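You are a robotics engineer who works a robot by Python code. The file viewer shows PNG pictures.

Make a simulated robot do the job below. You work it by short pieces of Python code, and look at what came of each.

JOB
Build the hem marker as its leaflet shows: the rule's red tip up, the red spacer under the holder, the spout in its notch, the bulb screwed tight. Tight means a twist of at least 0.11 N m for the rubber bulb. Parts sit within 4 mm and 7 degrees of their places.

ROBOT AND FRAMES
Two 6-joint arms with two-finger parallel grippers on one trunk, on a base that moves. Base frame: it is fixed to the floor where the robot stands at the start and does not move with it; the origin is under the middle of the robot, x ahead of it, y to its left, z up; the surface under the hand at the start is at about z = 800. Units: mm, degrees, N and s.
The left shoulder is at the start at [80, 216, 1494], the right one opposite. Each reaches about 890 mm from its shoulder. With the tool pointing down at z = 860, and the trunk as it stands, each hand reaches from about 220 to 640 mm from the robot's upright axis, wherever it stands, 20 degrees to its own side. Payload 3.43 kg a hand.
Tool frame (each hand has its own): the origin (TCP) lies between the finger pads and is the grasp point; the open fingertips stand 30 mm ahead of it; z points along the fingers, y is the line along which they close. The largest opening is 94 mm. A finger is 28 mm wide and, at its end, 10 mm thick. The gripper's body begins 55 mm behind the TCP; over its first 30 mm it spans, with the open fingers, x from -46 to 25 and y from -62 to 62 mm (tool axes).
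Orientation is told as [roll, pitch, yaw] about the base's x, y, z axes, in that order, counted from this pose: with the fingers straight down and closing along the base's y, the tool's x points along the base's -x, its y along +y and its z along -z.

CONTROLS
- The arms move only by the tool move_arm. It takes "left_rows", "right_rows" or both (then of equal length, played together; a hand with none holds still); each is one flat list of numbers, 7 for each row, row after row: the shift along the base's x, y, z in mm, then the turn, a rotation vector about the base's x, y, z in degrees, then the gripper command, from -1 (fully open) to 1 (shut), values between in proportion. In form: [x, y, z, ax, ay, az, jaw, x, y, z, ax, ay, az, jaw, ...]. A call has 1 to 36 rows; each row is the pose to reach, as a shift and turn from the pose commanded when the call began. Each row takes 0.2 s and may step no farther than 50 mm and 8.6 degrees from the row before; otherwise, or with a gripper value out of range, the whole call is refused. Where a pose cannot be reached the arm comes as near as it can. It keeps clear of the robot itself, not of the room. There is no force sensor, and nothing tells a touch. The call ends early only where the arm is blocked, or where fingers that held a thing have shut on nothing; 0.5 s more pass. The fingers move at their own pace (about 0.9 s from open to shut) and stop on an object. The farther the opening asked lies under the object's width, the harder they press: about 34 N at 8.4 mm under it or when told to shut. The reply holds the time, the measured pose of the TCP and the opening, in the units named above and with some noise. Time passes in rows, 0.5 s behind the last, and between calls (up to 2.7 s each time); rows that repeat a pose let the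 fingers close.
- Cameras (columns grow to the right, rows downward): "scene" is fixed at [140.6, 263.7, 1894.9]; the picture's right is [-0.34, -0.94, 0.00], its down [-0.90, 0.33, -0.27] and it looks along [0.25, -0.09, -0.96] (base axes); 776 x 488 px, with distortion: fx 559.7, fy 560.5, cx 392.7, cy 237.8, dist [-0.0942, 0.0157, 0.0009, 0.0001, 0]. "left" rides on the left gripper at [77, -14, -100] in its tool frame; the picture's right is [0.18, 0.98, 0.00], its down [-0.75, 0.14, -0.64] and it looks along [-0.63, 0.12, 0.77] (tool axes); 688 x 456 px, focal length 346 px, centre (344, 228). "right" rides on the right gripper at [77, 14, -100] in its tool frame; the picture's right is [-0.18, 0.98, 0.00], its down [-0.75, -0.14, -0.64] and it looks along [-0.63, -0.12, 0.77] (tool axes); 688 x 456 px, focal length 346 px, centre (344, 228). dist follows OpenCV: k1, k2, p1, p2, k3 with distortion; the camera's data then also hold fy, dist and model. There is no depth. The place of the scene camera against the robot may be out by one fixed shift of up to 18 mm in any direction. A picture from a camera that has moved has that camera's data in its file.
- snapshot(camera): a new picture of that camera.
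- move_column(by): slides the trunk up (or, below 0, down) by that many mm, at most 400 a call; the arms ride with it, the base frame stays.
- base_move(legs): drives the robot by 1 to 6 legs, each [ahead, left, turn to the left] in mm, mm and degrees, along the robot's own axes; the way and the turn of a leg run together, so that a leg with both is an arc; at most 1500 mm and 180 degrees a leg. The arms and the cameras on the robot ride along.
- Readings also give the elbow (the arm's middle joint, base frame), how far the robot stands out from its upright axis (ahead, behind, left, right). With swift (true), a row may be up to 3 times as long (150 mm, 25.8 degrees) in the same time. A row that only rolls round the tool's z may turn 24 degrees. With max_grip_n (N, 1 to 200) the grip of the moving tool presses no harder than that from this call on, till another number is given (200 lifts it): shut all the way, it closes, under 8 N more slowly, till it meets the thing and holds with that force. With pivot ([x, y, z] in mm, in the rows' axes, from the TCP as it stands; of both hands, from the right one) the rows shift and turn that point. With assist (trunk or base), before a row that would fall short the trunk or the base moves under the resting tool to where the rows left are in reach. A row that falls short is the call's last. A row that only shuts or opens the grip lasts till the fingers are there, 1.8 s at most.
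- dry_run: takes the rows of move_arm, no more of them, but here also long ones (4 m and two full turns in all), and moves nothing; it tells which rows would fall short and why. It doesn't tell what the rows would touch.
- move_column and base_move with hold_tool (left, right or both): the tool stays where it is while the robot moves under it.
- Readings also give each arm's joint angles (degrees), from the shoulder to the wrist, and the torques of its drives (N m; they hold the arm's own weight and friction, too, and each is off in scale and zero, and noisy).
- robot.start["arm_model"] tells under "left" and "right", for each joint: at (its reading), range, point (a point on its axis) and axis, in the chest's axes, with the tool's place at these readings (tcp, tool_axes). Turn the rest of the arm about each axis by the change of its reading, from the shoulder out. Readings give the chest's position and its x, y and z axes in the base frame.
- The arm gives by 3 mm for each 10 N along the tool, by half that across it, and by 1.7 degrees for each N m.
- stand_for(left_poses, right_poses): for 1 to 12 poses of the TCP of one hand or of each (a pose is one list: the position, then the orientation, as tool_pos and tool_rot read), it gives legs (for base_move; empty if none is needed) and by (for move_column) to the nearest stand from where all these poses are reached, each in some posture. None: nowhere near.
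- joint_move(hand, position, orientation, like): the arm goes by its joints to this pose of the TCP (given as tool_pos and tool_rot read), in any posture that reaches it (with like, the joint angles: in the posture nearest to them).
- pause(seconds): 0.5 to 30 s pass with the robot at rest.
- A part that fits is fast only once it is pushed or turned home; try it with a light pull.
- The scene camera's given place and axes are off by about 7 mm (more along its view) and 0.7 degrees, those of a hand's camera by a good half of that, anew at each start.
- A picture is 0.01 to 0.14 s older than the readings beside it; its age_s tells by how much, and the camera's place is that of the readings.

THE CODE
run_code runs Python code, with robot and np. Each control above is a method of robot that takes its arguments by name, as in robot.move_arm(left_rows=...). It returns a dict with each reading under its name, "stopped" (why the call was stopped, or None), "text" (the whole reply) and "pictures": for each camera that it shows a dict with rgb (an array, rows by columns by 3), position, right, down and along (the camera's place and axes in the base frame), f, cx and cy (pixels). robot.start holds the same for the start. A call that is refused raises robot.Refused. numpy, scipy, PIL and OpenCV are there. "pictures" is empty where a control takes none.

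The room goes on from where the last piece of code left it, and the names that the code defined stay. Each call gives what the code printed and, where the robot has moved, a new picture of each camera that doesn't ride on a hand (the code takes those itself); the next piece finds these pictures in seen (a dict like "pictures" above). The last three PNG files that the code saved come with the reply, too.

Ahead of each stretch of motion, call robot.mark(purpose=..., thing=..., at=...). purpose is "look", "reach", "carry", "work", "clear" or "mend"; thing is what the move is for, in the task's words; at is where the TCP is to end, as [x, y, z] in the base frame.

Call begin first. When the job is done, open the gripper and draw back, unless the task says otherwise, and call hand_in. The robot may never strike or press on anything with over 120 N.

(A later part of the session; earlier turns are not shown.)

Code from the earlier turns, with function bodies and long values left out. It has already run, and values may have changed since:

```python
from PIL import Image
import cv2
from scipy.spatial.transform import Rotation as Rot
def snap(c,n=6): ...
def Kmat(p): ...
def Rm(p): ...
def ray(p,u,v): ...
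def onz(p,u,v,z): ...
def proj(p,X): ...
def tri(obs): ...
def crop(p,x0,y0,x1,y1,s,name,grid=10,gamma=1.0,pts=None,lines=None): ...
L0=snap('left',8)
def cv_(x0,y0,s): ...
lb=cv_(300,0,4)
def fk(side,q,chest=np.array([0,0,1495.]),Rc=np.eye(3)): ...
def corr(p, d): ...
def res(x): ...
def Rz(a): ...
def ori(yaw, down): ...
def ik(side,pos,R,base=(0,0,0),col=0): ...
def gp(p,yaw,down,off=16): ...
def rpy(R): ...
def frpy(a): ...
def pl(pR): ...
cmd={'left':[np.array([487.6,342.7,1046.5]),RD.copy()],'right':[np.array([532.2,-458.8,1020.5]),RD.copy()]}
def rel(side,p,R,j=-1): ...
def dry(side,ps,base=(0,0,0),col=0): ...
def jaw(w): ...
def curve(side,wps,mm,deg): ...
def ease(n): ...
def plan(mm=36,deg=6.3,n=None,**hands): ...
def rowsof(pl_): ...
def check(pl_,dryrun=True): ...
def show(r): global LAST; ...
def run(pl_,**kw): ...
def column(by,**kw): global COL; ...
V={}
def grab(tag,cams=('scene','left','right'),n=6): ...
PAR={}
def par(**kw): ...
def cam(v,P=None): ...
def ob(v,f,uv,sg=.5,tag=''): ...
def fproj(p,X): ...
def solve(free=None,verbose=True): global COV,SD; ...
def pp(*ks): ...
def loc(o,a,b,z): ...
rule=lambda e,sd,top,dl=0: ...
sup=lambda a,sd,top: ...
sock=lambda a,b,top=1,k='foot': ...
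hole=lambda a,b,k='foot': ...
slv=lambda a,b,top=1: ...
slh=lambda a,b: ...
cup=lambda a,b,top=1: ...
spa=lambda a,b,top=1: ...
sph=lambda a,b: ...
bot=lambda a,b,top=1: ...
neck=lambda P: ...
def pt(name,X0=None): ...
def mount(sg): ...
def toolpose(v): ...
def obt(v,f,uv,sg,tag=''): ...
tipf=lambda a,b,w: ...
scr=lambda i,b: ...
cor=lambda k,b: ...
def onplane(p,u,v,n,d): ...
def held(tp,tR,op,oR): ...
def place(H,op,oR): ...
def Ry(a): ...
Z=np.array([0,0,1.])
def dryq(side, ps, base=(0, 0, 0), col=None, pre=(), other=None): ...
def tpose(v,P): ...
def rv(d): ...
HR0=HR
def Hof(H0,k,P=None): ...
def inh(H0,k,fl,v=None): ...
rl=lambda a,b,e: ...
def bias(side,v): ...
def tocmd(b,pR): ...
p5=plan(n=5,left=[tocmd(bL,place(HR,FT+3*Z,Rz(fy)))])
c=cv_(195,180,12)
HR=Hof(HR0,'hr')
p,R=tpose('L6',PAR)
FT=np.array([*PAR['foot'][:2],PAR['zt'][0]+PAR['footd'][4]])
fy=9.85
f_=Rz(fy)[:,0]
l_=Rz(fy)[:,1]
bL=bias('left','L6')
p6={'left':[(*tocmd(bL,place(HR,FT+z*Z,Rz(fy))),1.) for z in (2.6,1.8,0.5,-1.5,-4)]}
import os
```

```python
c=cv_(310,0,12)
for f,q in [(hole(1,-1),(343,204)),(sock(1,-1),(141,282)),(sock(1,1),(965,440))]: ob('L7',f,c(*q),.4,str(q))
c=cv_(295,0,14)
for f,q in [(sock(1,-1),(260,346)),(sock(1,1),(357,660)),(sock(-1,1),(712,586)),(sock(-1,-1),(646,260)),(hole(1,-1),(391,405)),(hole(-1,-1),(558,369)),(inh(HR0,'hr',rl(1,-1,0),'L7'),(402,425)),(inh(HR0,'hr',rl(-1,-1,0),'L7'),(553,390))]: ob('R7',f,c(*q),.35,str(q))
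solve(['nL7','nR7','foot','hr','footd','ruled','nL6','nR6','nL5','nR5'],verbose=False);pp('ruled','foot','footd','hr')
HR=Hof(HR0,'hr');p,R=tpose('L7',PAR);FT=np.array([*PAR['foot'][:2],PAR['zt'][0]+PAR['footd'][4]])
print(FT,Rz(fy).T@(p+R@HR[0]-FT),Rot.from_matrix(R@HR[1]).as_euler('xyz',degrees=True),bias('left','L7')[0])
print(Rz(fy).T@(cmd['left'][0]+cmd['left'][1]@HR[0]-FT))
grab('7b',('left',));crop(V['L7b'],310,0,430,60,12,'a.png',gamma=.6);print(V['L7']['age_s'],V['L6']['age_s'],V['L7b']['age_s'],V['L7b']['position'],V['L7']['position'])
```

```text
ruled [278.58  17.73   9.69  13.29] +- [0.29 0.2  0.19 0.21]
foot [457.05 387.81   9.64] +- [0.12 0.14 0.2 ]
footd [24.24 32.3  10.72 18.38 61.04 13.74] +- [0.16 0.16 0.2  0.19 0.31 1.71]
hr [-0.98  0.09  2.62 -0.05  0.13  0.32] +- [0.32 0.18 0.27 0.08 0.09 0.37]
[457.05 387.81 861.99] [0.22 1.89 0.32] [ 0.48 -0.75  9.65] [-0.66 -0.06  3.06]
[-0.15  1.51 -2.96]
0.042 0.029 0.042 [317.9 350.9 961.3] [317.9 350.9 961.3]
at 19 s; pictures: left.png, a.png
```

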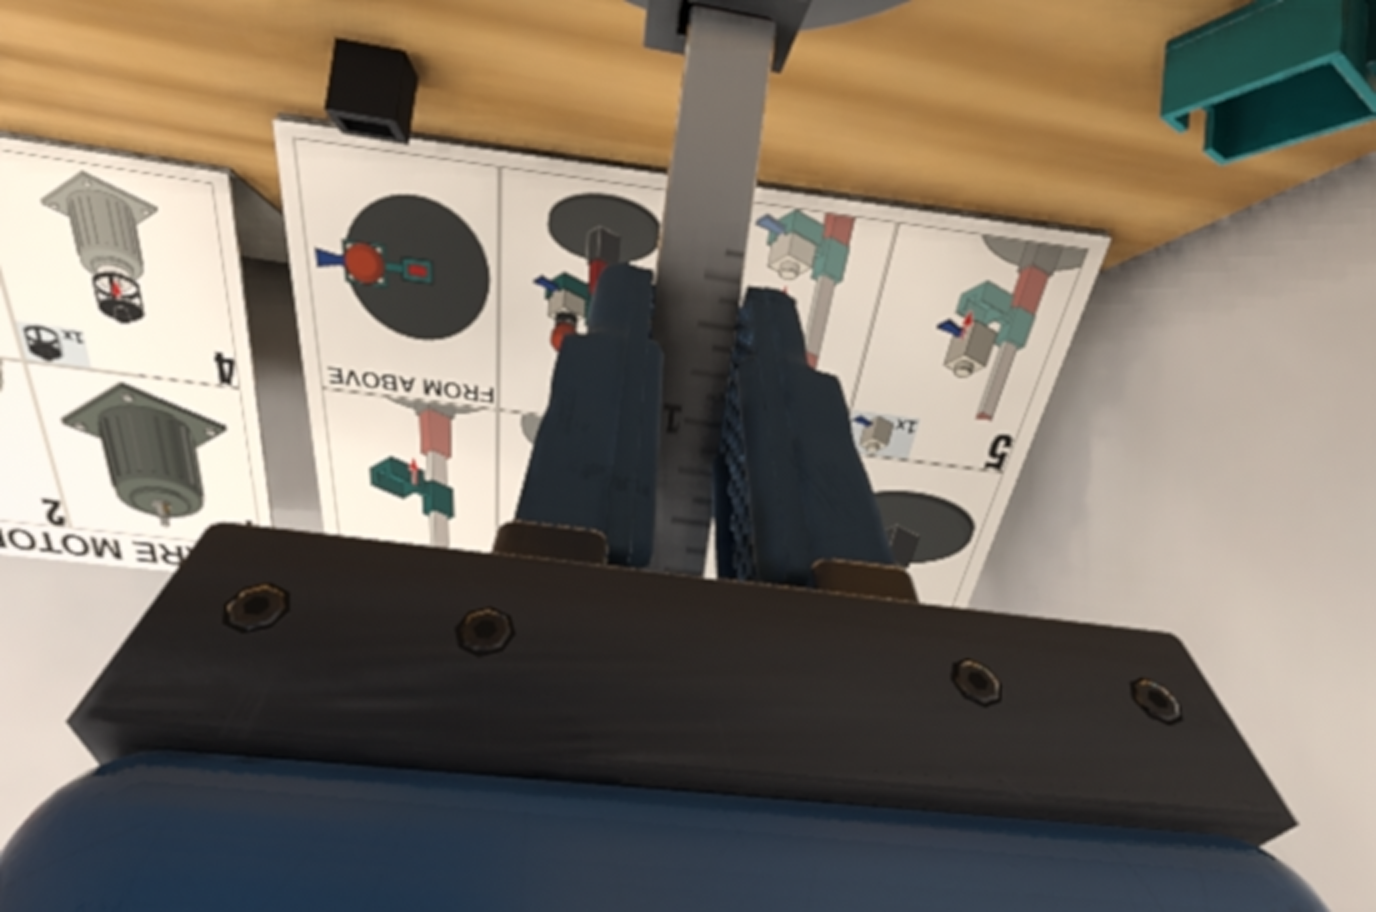

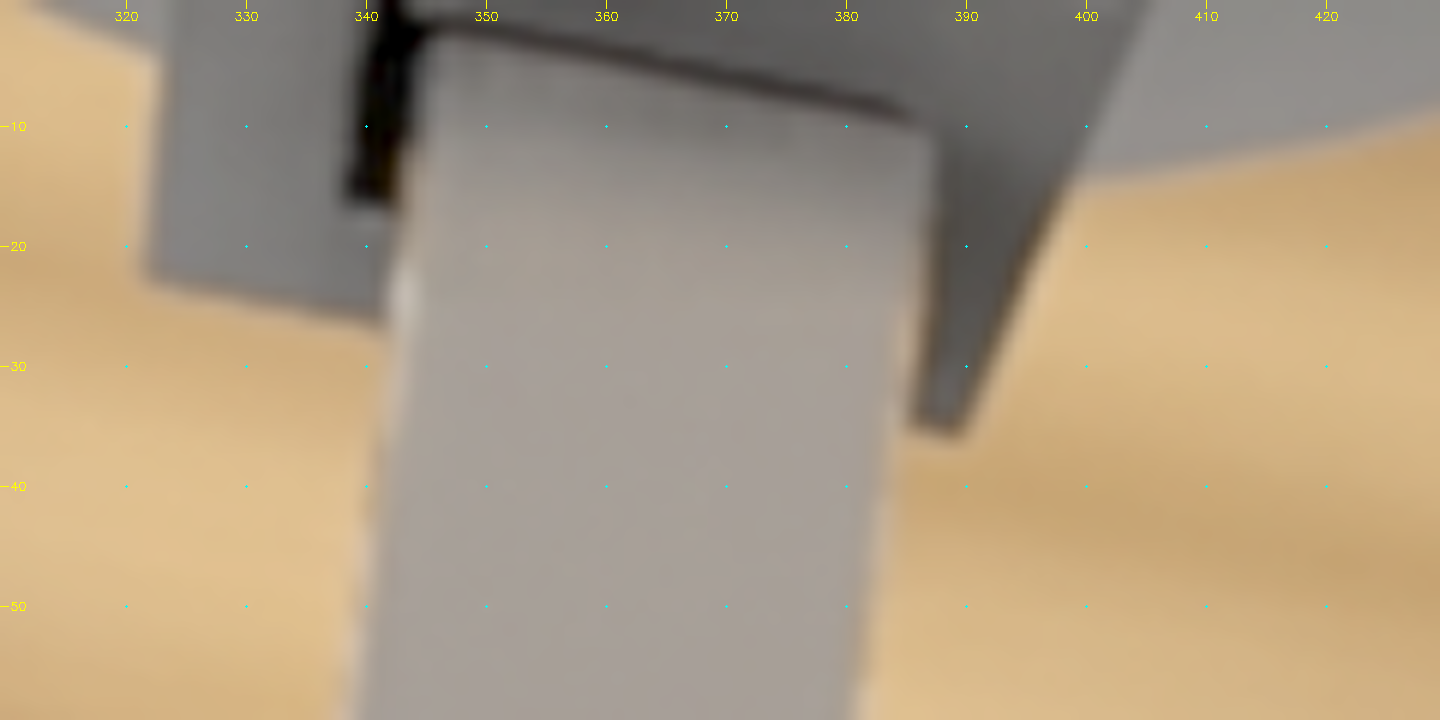

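```python
def rp(df,dl,z,j=1.): return (*place(HR,FT+df*f_+dl*l_+z*Z,Rz(9.7)),j)
p7={'left':[rp(-.15,1.2,0.2),rp(-.15,.4,0.2),rp(-.15,-.2,0.1),rp(-.15,-.4,-.3),rp(-.15,-.35,-2),rp(-.15,-.3,-4)]}
robot.mark(purpose='mend',thing='rule',at=[float(v) for v in p7['left'][-1][0]])
r=run(p7)
def grab(tag,cams=('scene','left','right'),n=5,save=False):
    for c in cams:
        p=snap(c,n)
        if c!='scene': p['cmd']=[cmd[c][0].copy(),cmd[c][1].copy()];p['meas']=[np.array(LAST[c+'_tool_pos']),frpy(LAST[c+'_tool_rot'])];p['w']=LAST[c+'_gripper_width']
        V[c[0].upper()+str(tag)]=p
        if save: Image.fromarray(cv2.resize(p['rgb'],None,fx=2,fy=2,interpolation=cv2.INTER_CUBIC)).save(c+'.png')
grab(8)
crop(V['L8'],310,0,430,60,10,'a.png',gamma=.6)
crop(V['R8'],295,0,380,75,10,'b.png',gamma=.5)
```

```text
t 20.3 stopped None chest [1.1, -0.6, 1392.1] base [1.0, -0.6, -0.1]
  left [441.7, 386.1, 943.6] dev [ 2.11  1.65 -1.12] [ 0.01  0.04 -0.11] w 17.5 q [34.1, -14.5, 0.0, 121.3, 19.2, -65.1, -26.3] tq [0.69, 5.68, -0.8, 5.38, 0.39, 1.09, -0.13]
  right [484.5, 219.1, 1049.1] dev [ 0.01 -1.62 -0.4 ] [-0.01  0.07 -0.13] w 19.5 q [-34.1, 30.4, 0.0, 83.9, 40.2, -91.5, -56.3] tq [-0.51, 17.69, 1.09, 6.83, 0.75, 0.43, 0.23]
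at 20 s; pictures: scene, a.png, b.png
```

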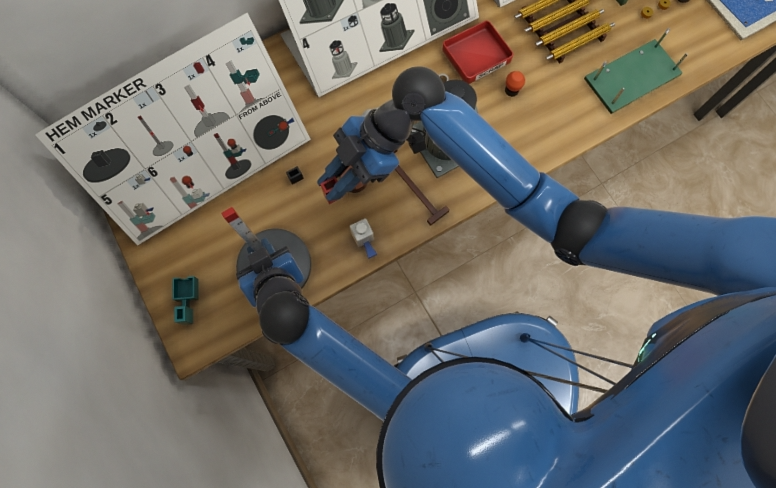

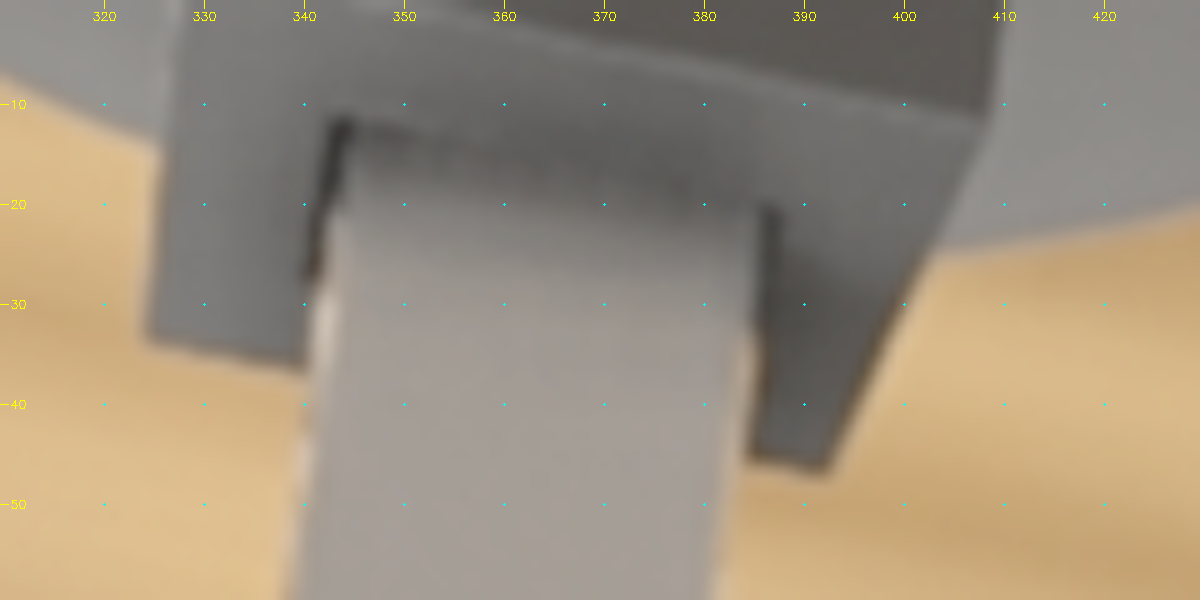

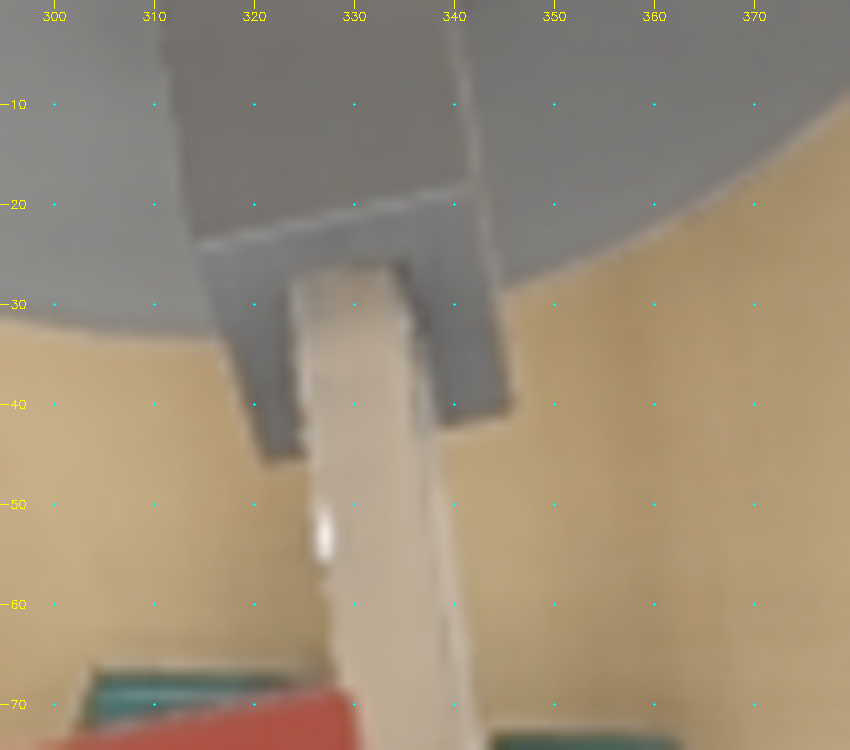

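```python
p8={'left':[rp(-.6,-.2,z) for z in (-8,-15,-23,-31,-38,-44,-48,-51,-53,-54)]}
check(p8)
robot.mark(purpose='work',thing='rule',at=[float(v) for v in p8['left'][-1][0]])
r=run(p8);grab(9)
crop(V['L9'],280,0,460,170,6,'a.png',gamma=.6)
crop(V['R9'],295,0,400,85,10,'b.png',gamma=.5)
p,R=toolpose('L9');print(Rz(fy).T@(p+R@HR[0]-FT),Rot.from_matrix(R@HR[1]).as_euler('xyz',degrees=True))
```

```text
left 10 rows step 8.0 0.0 D 403.0 440.0 j1 34.0 34.0 bend [64 63 61 60 59 58 57 57 56 56]
every row is in reach
t 22.4 stopped None chest [-1.5, -0.6, 1392.1] base [1.0, -0.6, -0.1]
  left [439.8, 385.0, 900.5] dev [0.67 0.53 5.78] [ 0.23 -0.84 -0.14] w 17.5 q [34.2, -15.5, 0.0, 113.7, 21.3, -56.4, -30.0] tq [0.22, -1.45, -0.99, -2.66, -0.58, -1.41, -0.17]
  right [484.7, 217.3, 1050.7] dev [ 0.21 -3.42  1.2 ] [ 0.01 -0.07 -0.07] w 19.5 q [-34.1, 30.3, 0.0, 83.8, 40.2, -91.4, -56.3] tq [-0.36, 17.31, 1.28, 7.12, 0.76, 0.53, 0.23]
[  0.8    0.25 -47.26] [ 0.04 -0.8   9.69]
at 22 s; pictures: scene, a.png, b.png
```

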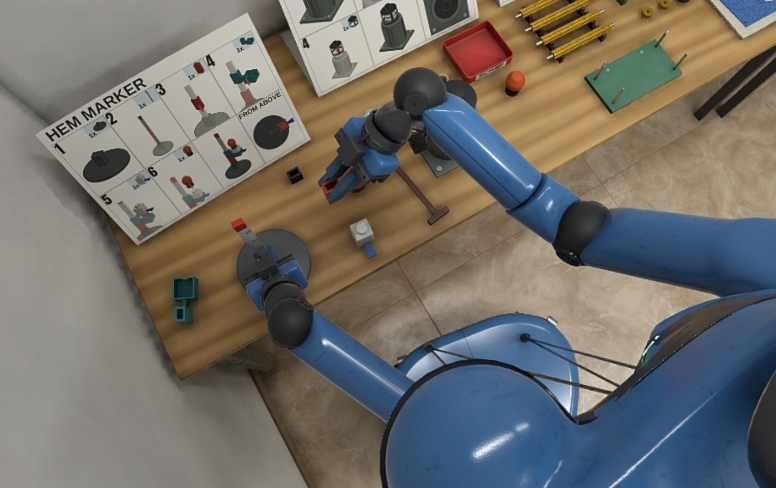

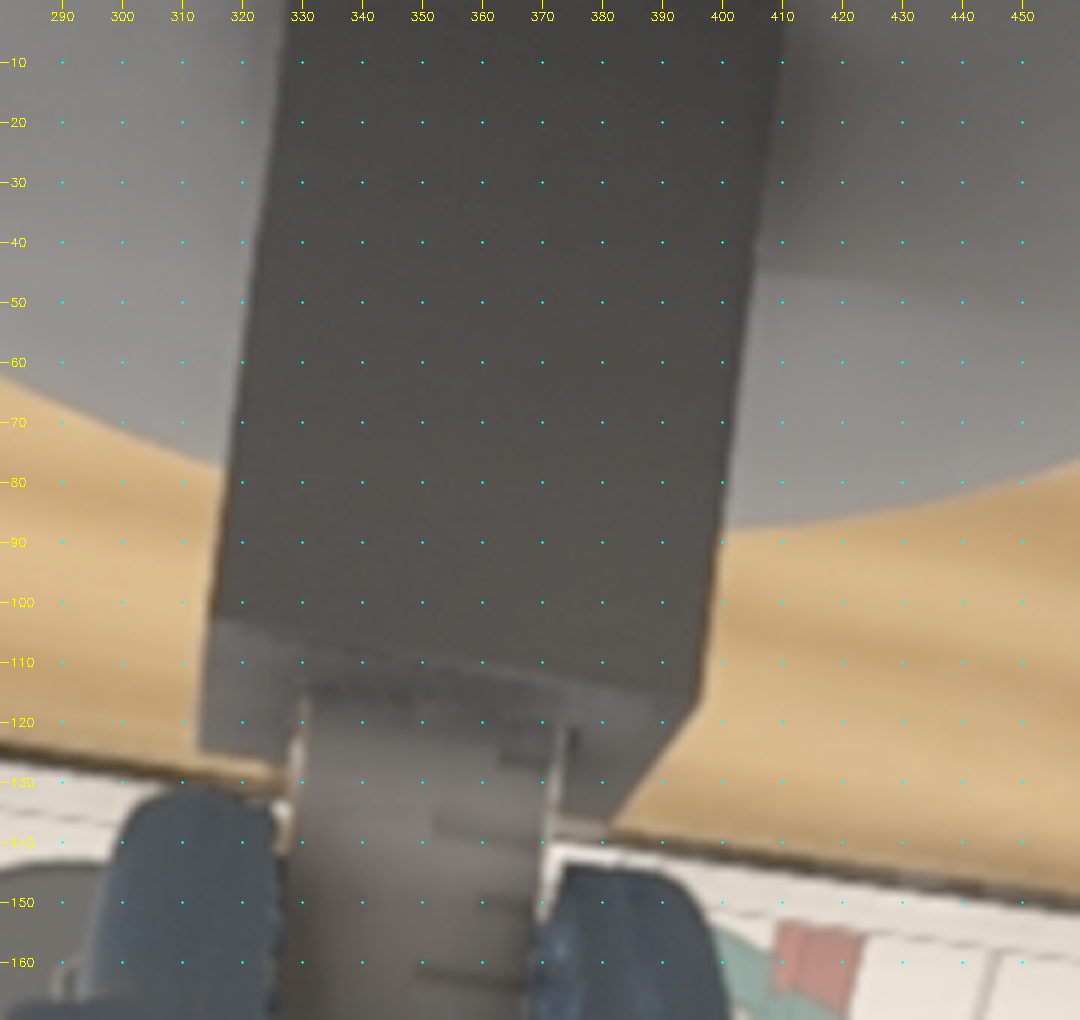

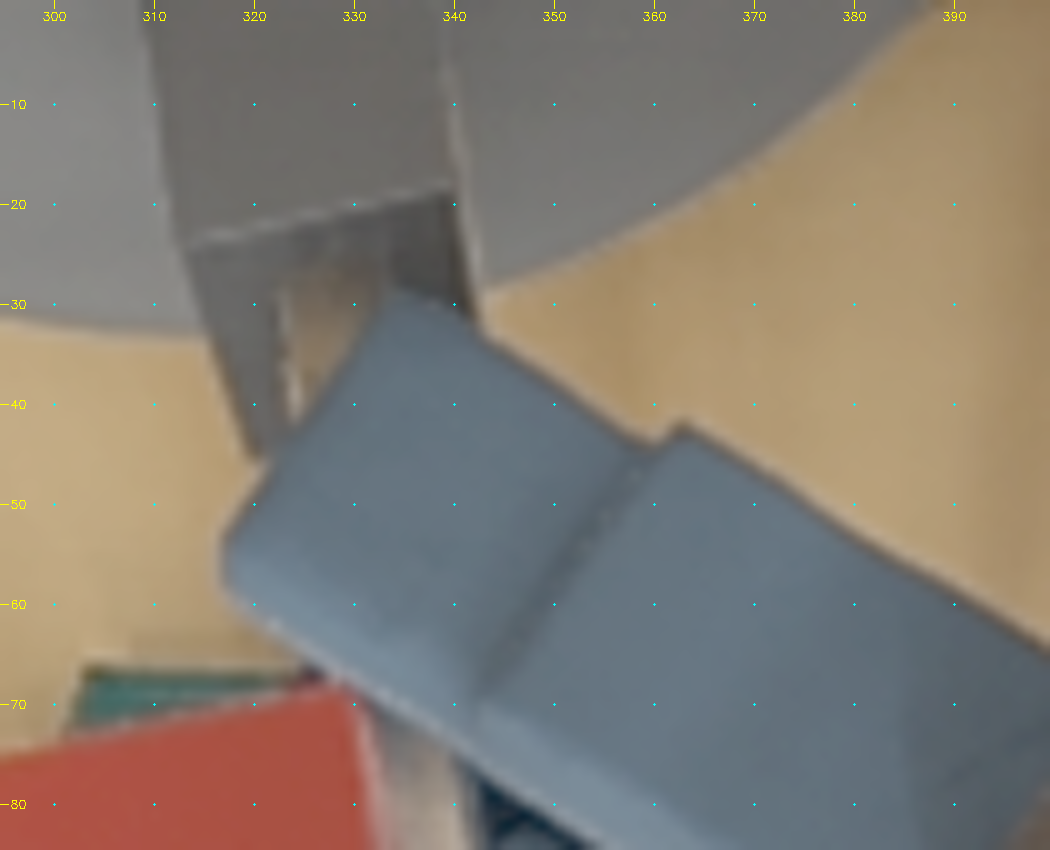

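```python
p9={'left':[rp(-.6,-.2,z) for z in (-50,-47,-45.5,-45)]}
robot.mark(purpose='work',thing='rule',at=[float(v) for v in p9['left'][-1][0]])
r=run(p9);grab(10)
crop(V['L10'],280,0,460,170,6,'a.png',gamma=.6)
crop(V['R10'],295,0,400,85,10,'b.png',gamma=.5)
p,R=toolpose('L10');print(Rz(fy).T@(p+R@HR[0]-FT),Rot.from_matrix(R@HR[1]).as_euler('xyz',degrees=True))
```

```text
t 23.2 stopped None chest [1.6, 1.4, 1390.7] base [1.1, -0.6, -0.1]
  left [439.7, 385.6, 901.7] dev [ 0.57  1.13 -2.02] [ 0.18 -0.14 -0.06] w 17.5 q [33.9, -15.4, 0.0, 114.4, 20.6, -57.6, -29.2] tq [-0.06, 5.28, -0.71, 5.9, 0.63, 0.65, -0.12]
  right [487.6, 219.2, 1048.3] dev [ 3.11 -1.52 -1.2 ] [-0.01  0.07 -0.13] w 19.5 q [-34.1, 30.4, 0.0, 83.9, 40.2, -91.5, -56.2] tq [-1.1, 17.66, 0.82, 6.96, 0.78, 0.43, 0.11]
[  1.8   -0.45 -46.64] [ 0.03 -0.05  9.7 ]
at 23 s; pictures: scene, a.png, b.png
```

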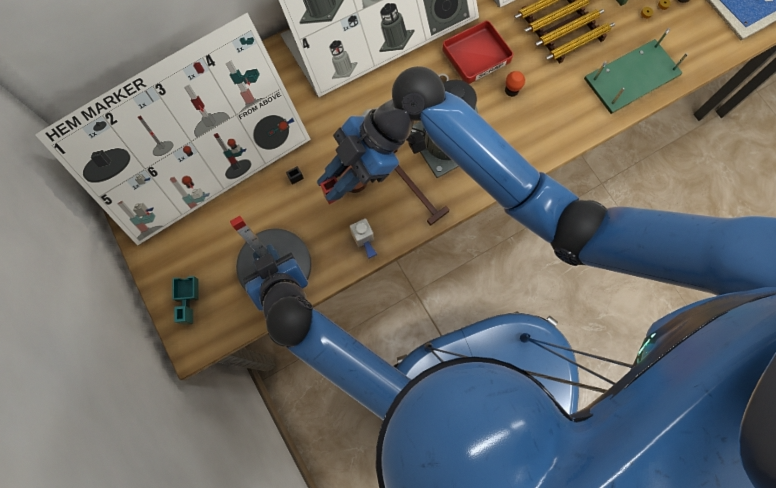

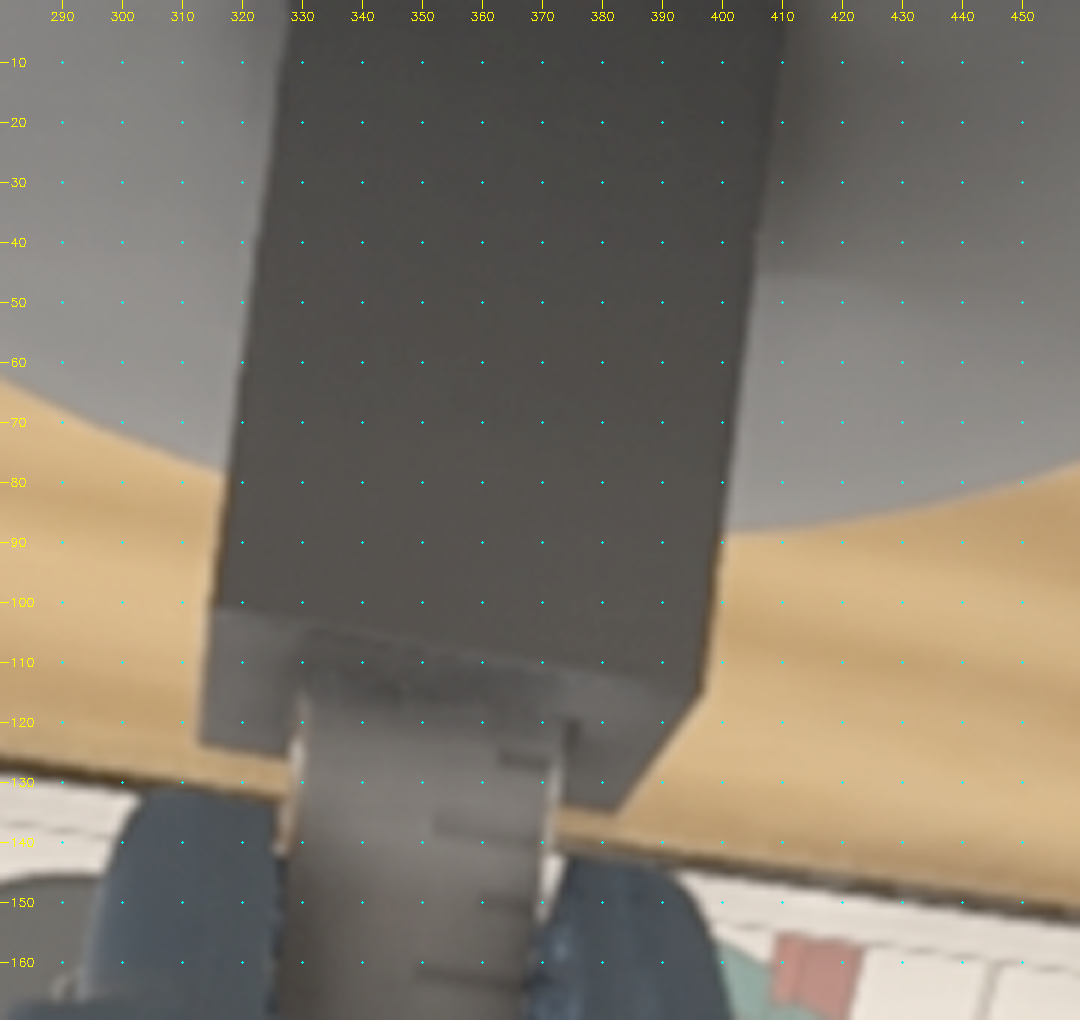

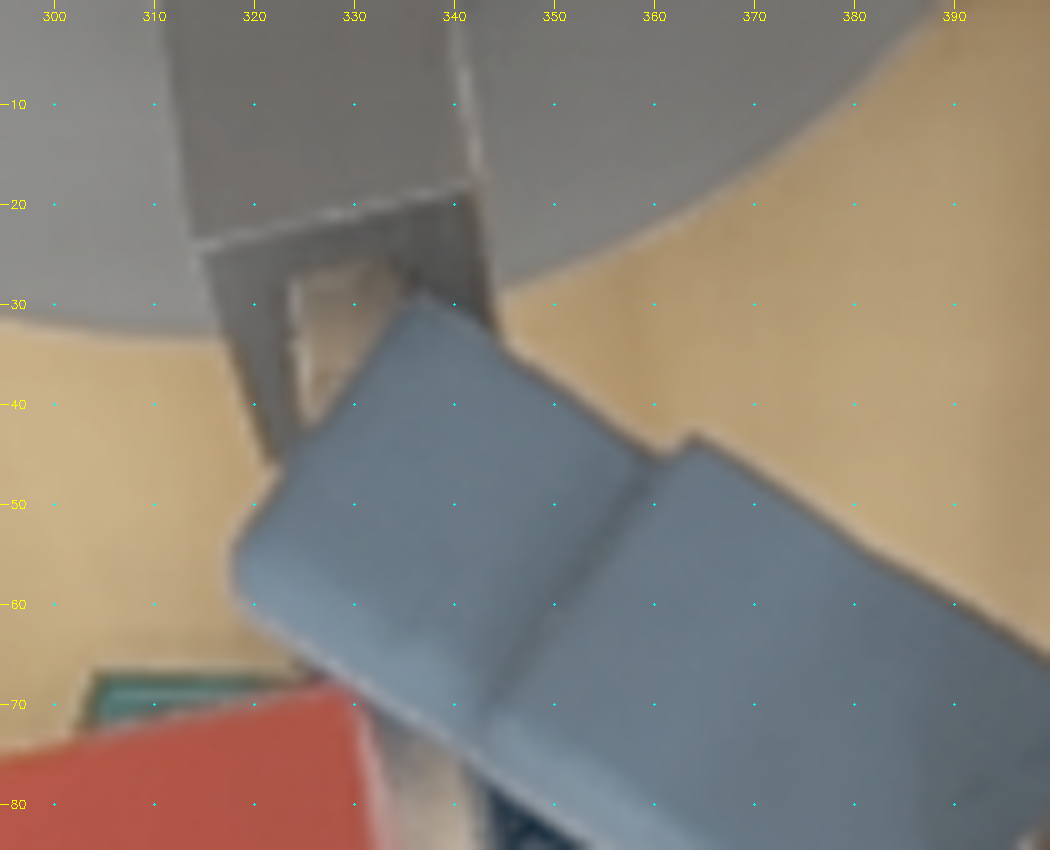

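```python
p9={'left':[rp(-.8,-.2,z) for z in (-43.5,-42.3,-42)]}
robot.mark(purpose='work',thing='rule',at=[float(v) for v in p9['left'][-1][0]])
r=run(p9);grab(11)
crop(V['L11'],280,0,460,170,6,'a.png',gamma=.6)
p,R=toolpose('L11');print(Rz(fy).T@(p+R@HR[0]-FT),Rot.from_matrix(R@HR[1]).as_euler('xyz',degrees=True))
lt=cam('LT');n_=HR[1][:,0];d_=n_@HR[0]-4.8
for q in [(367,126.3),(362,138),(364,150),(360,162),(351,211)]: print(HR[1].T@(onplane(lt,*q,n_,d_)-HR[0]))
crop(L0,385,5,440,50,20,'b.png',gamma=.45,grid=5)
im=crop(V['R5'],0,0,250,290,4,'c.png',grid=0,gamma=.8);Image.fromarray(im[::-1,::-1]).save('c.png')
```

```text
t 24.5 stopped None chest [1.8, 1.3, 1390.8] base [1.0, -0.6, -0.1]
  left [440.8, 383.4, 906.1] dev [ 1.87 -1.04 -0.62] [ 0.28 -0.32  0.01] w 17.5 q [34.0, -15.6, 0.0, 115.0, 20.6, -57.7, -29.2] tq [-0.3, 4.13, -0.39, 5.76, 0.39, 0.29, -0.05]
  right [487.7, 219.2, 1048.1] dev [ 3.21 -1.52 -1.4 ] [-0.02  0.14 -0.06] w 19.5 q [-34.1, 30.4, 0.0, 83.9, 40.2, -91.5, -56.3] tq [-0.46, 17.38, 1.05, 6.88, 0.89, 0.46, 0.18]
[  0.48  -0.39 -43.18] [ 0.09 -0.35  9.72]
[-4.8   6.26 50.25]
[-4.8   4.83 55.37]
[-4.8   6.24 60.11]
[-4.8   5.23 65.22]
[-4.8   4.09 85.3 ]
at 24 s; pictures: scene, a.png, b.png, c.png
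```

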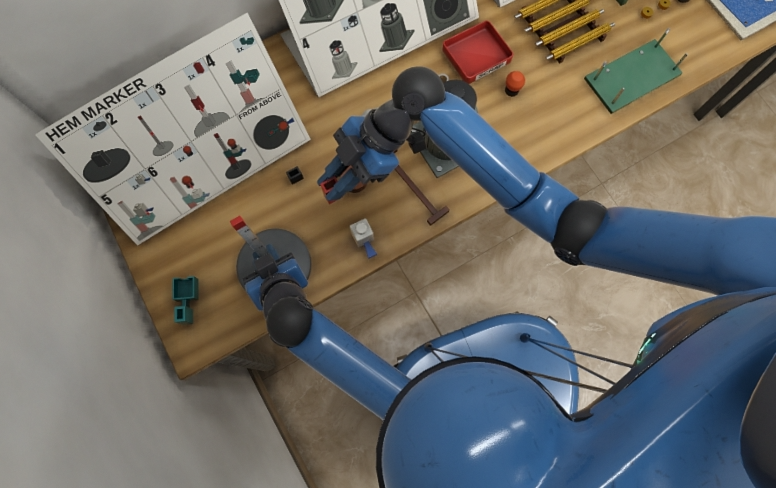

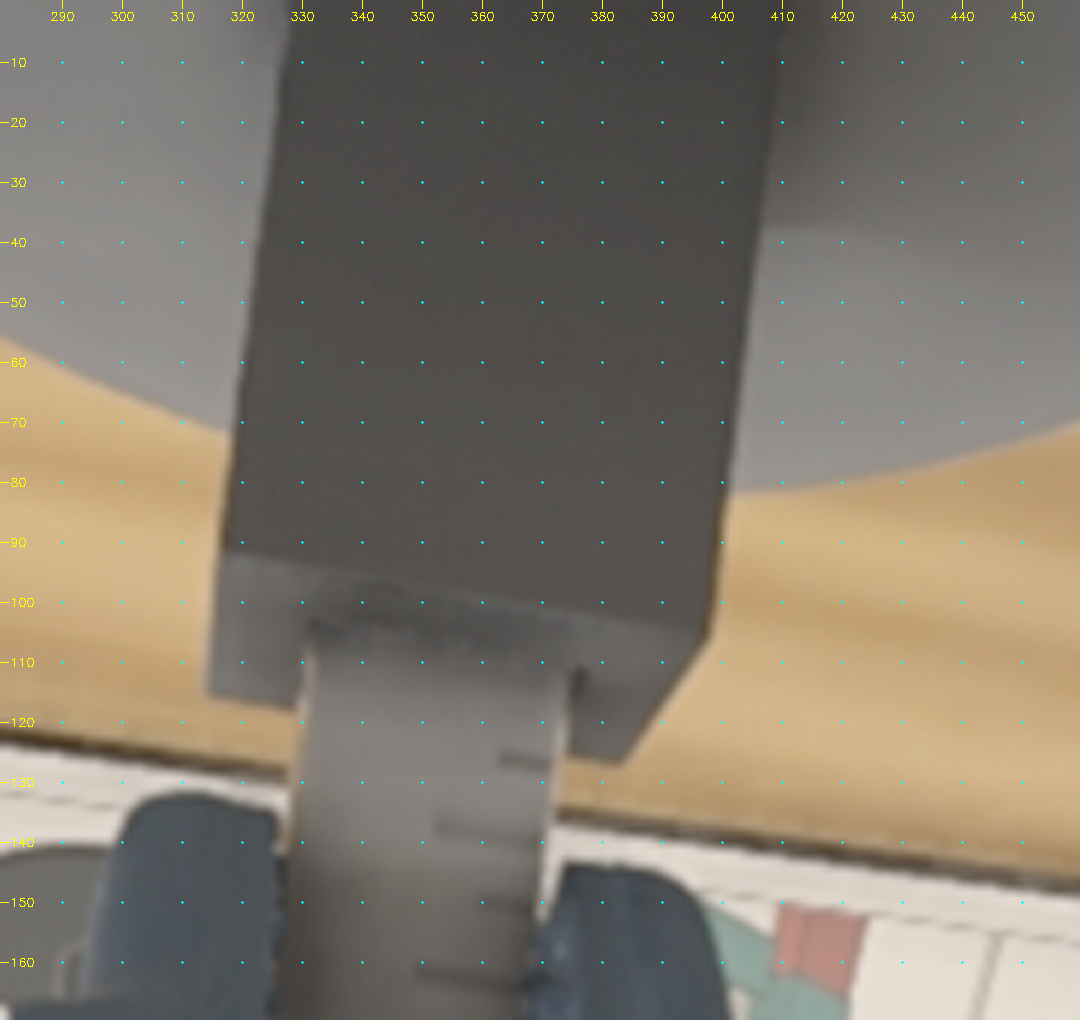

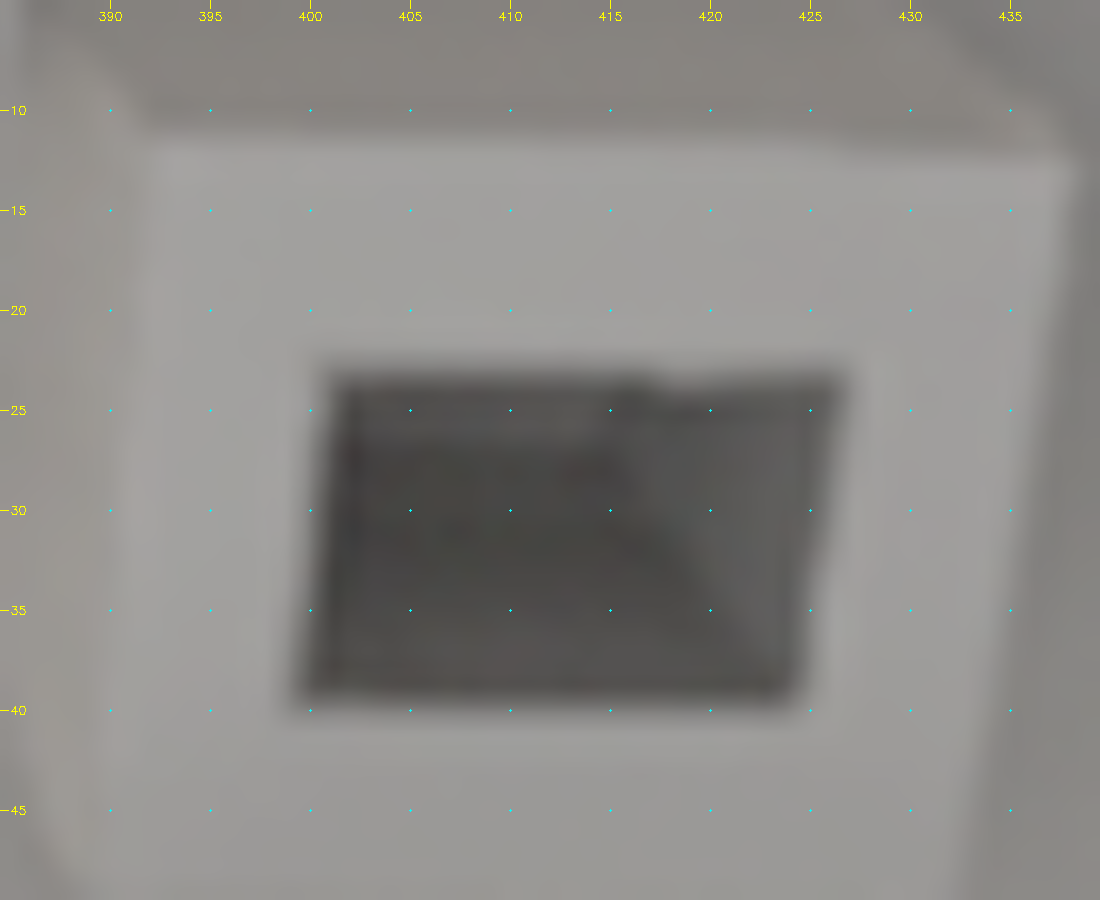

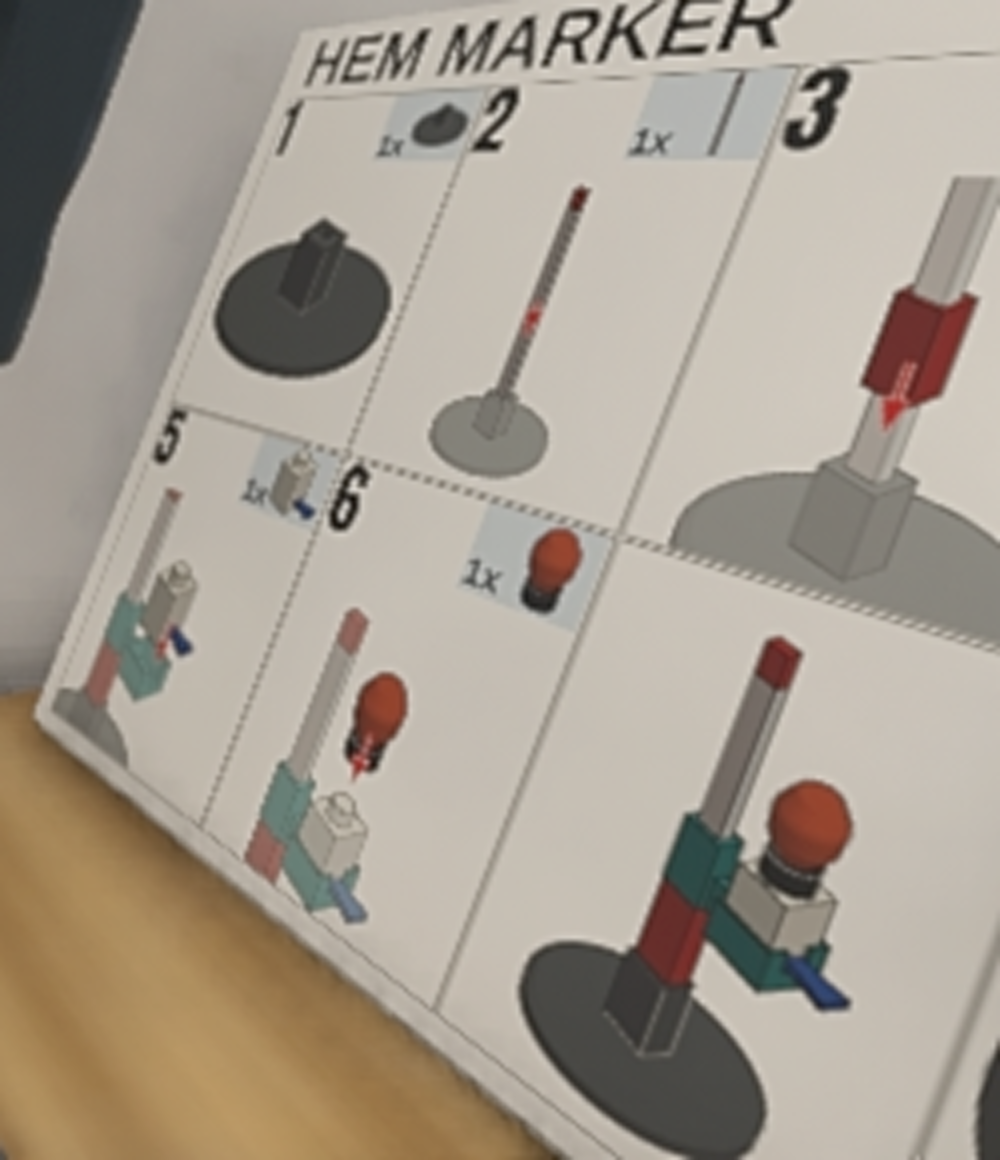

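```python
l0=cam('L0');X=hole(1,1)(PAR)
for z in (804,808,812,815,818): print(z,fproj(l0,np.array([[X[0],X[1],z]])))
print('top',fproj(l0,X[None]))
# disc rim
s1=cam('S1');c=cv_(230,222,11)
rimS=[c(*q) for q in [(490,69),(70,490),(893,450),(200,188),(770,184),(150,720)]]
rimL0=[lb(*q) for q in [(390,427),(57,50),(783,10),(160,338),(640,320)]]
c=cv_(280,0,6);rimL=[c(*q) for q in [(5,337),(228,435),(740,496),(1075,420)]]
c=cv_(295,0,14);rimR=[c(*q) for q in [(5,446),(300,484),(720,404),(1185,135)]]
for z in (808,811,814,817):
    print(z,[np.array([np.linalg.norm(onz(cam(v),*q,z)[:2]-FT[:2]) for q in Q]).round(1) for v,Q in [('S1',rimS),('L0',rimL0),('L11',rimL),('R5',rimR)]])
crop(V['L1'],590,290,688,440,7,'a.png',gamma=.6)
```

```text
804 [[412.37  24.34]]
808 [[413.09  25.26]]
812 [[413.82  26.2 ]]
815 [[414.38  26.92]]
818 [[414.95  27.65]]
top [[424.46  39.88]]
808 [array([75.6, 75. , 75.4, 76.1, 73.7, 73.9]), array([75.1, 74.8, 75.2, 76.1, 76.7]), array([77.9, 79.2, 78.8, 76.4]), array([77.6, 79.1, 78. , 76.5])]
811 [array([74.6, 74.2, 75.8, 74.9, 73.5, 73.6]), array([74. , 74.6, 74.2, 75.4, 75.4]), array([72.9, 73.6, 73.3, 72. ]), array([73.7, 74.8, 73.7, 73.2])]
814 [array([73.7, 73.4, 76.2, 73.8, 73.2, 73.4]), array([72.8, 74.4, 73.2, 74.7, 74.1]), array([68. , 68. , 67.7, 67.6]), array([69.9, 70.5, 69.4, 70. ])]
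817 [array([72.8, 72.7, 76.6, 72.6, 73. , 73.2]), array([71.7, 74.2, 72.1, 74.1, 72.7]), array([63.2, 62.4, 62.2, 63.4]), array([66.1, 66.3, 65.2, 66.9])]
at 24 s; pictures: a.png
```

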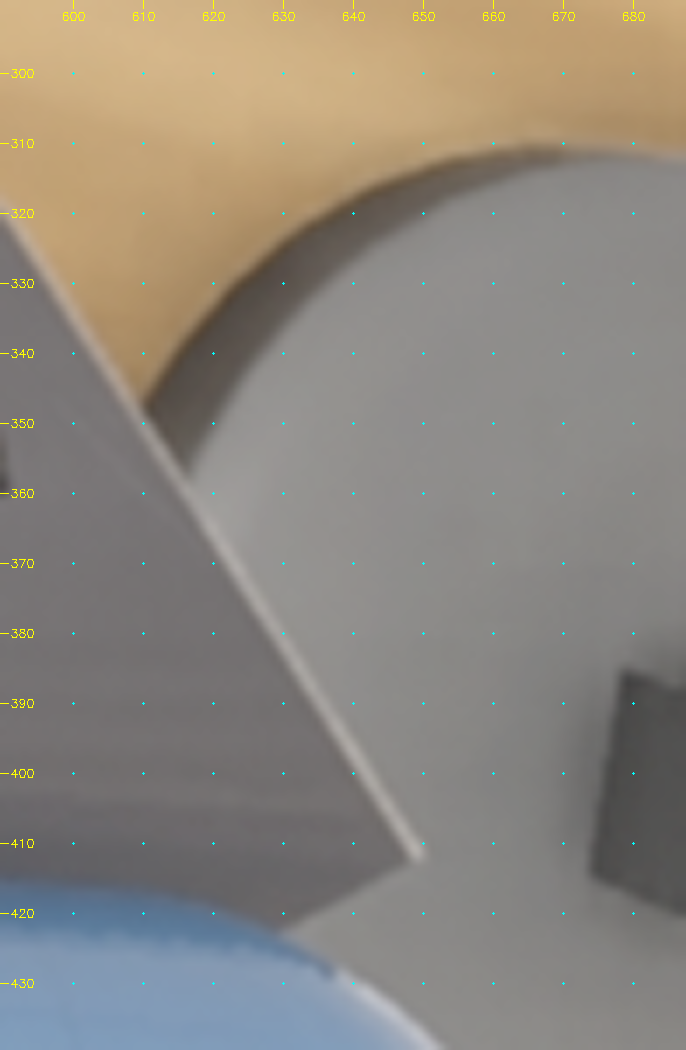

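```python
p10={'left':[rp(-.8,-.2,z) for z in (-45,-49,-53,-56,-57.5)]}
robot.mark(purpose='work',thing='rule',at=[float(v) for v in rp(0,0,-47.5)[0]])
r=run(p10);grab(12)
crop(V['L12'],280,0,460,170,6,'a.png',gamma=.6)
p,R=toolpose('L12');print(Rz(fy).T@(p+R@HR[0]-FT),Rot.from_matrix(R@HR[1]).as_euler('xyz',degrees=True))
B=FT-54.2*l_
for base in [(0,0,20),(0,0,30),(0,0,40),(40,60,30),(60,30,30),(80,0,40),(100,0,45)]:
  for col in (-102,-50):
    o=[]
    for dn in (45,52):
        ok=[y for y in range(0,200,5) if (lambda I:I[0]<675 and I[1]>-54 and I[4]<113)(ik('right',*gp([*B[:2],1004],y,dn,17),base,col))]
        o.append((min(ok),max(ok),len(ok)*5-5))
    print(base,col,o,'L top',np.array(ik('left',*gp([457,388,1135],9.7,45,21),base,col)).round(),'L grasp',np.array(ik('left',*gp([417,582,835],75,45,21),base,col)).round())
```

```text
t 25.5 stopped None chest [-1.2, -1.7, 1392.2] base [0.9, -0.6, -0.1]
  left [439.4, 384.2, 900.8] dev [ 0.47 -0.24  9.58] [ 0.41 -1.12 -0.19] w 17.5 q [34.3, -15.6, 0.0, 113.6, 21.6, -56.0, -30.4] tq [0.93, -2.39, -0.67, -4.62, -1.33, -1.9, -0.16]
  right [484.4, 217.0, 1049.7] dev [-0.09 -3.72  0.2 ] [0.1  0.02 0.  ] w 19.5 q [-34.1, 30.3, 0.0, 83.8, 40.2, -91.4, -56.3] tq [-0.75, 17.68, 1.26, 6.72, 0.88, 0.51, 0.24]
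[  0.84   0.63 -45.83] [ 0.1  -1.05  9.57]
(0, 0, 20) -102 [(0, 150, 150), (0, 155, 155)] L top [340.   4.  14. 133. 102.] L grasp [581.   8.  11.  76.  59.]
(0, 0, 20) -50 [(0, 140, 140), (0, 145, 145)] L top [359.   4.   7. 130.  92.] L grasp [618.   8.  14.  63.  51.]
(0, 0, 30) -102 [(0, 165, 165), (0, 175, 175)] L top [377.  -8.  18. 126.  99.] L grasp [609.  -4.  18.  67.  58.]
(0, 0, 30) -50 [(0, 160, 160), (0, 165, 165)] L top [394.  -8.  12. 123.  90.] L grasp [644.  -4.  21.  52.  50.]
(0, 0, 40) -102 [(0, 145, 145), (0, 145, 145)] L top [416. -19.  23. 118.  96.] L grasp [639. -15.  26.  54.  56.]
(0, 0, 40) -50 [(0, 175, 175), (0, 190, 175)] L top [431. -19.  17. 115.  88.] L grasp [673. -15.  32.  33.  45.]
(40, 60, 30) -102 [(0, 140, 140), (0, 135, 135)] L top [323. -16.  11. 137. 103.] L grasp [565.  -9.   7.  81.  65.]
(40, 60, 30) -50 [(0, 155, 155), (0, 150, 150)] L top [342. -16.   4. 133.  92.] L grasp [602.  -9.   9.  69.  57.]
(60, 30, 30) -102 [(0, 145, 145), (0, 145, 145)] L top [313.  -9.  10. 138. 104.] L grasp [560.  -4.   6.  83.  62.]
(60, 30, 30) -50 [(0, 165, 165), (0, 160, 160)] L top [333.  -9.   3. 135.  93.] L grasp [598.  -4.   8.  71.  54.]
(80, 0, 40) -102 [(0, 150, 150), (0, 145, 145)] L top [345. -14.  14. 132. 102.] L grasp [585. -10.  12.  75.  58.]
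(80, 0, 40) -50 [(0, 160, 160), (0, 160, 160)] L top [363. -14.   8. 129.  92.] L grasp [622. -10.  15.  62.  50.]
(100, 0, 45) -102 [(0, 145, 145), (0, 140, 140)] L top [347. -18.  14. 132. 102.] L grasp [587. -15.  13.  74.  57.]
(100, 0, 45) -50 [(0, 155, 155), (0, 155, 155)] L top [365. -18.   8. 128.  93.] L grasp [624. -15.  15.  61.  49.]
at 26 s; pictures: scene, a.png
```

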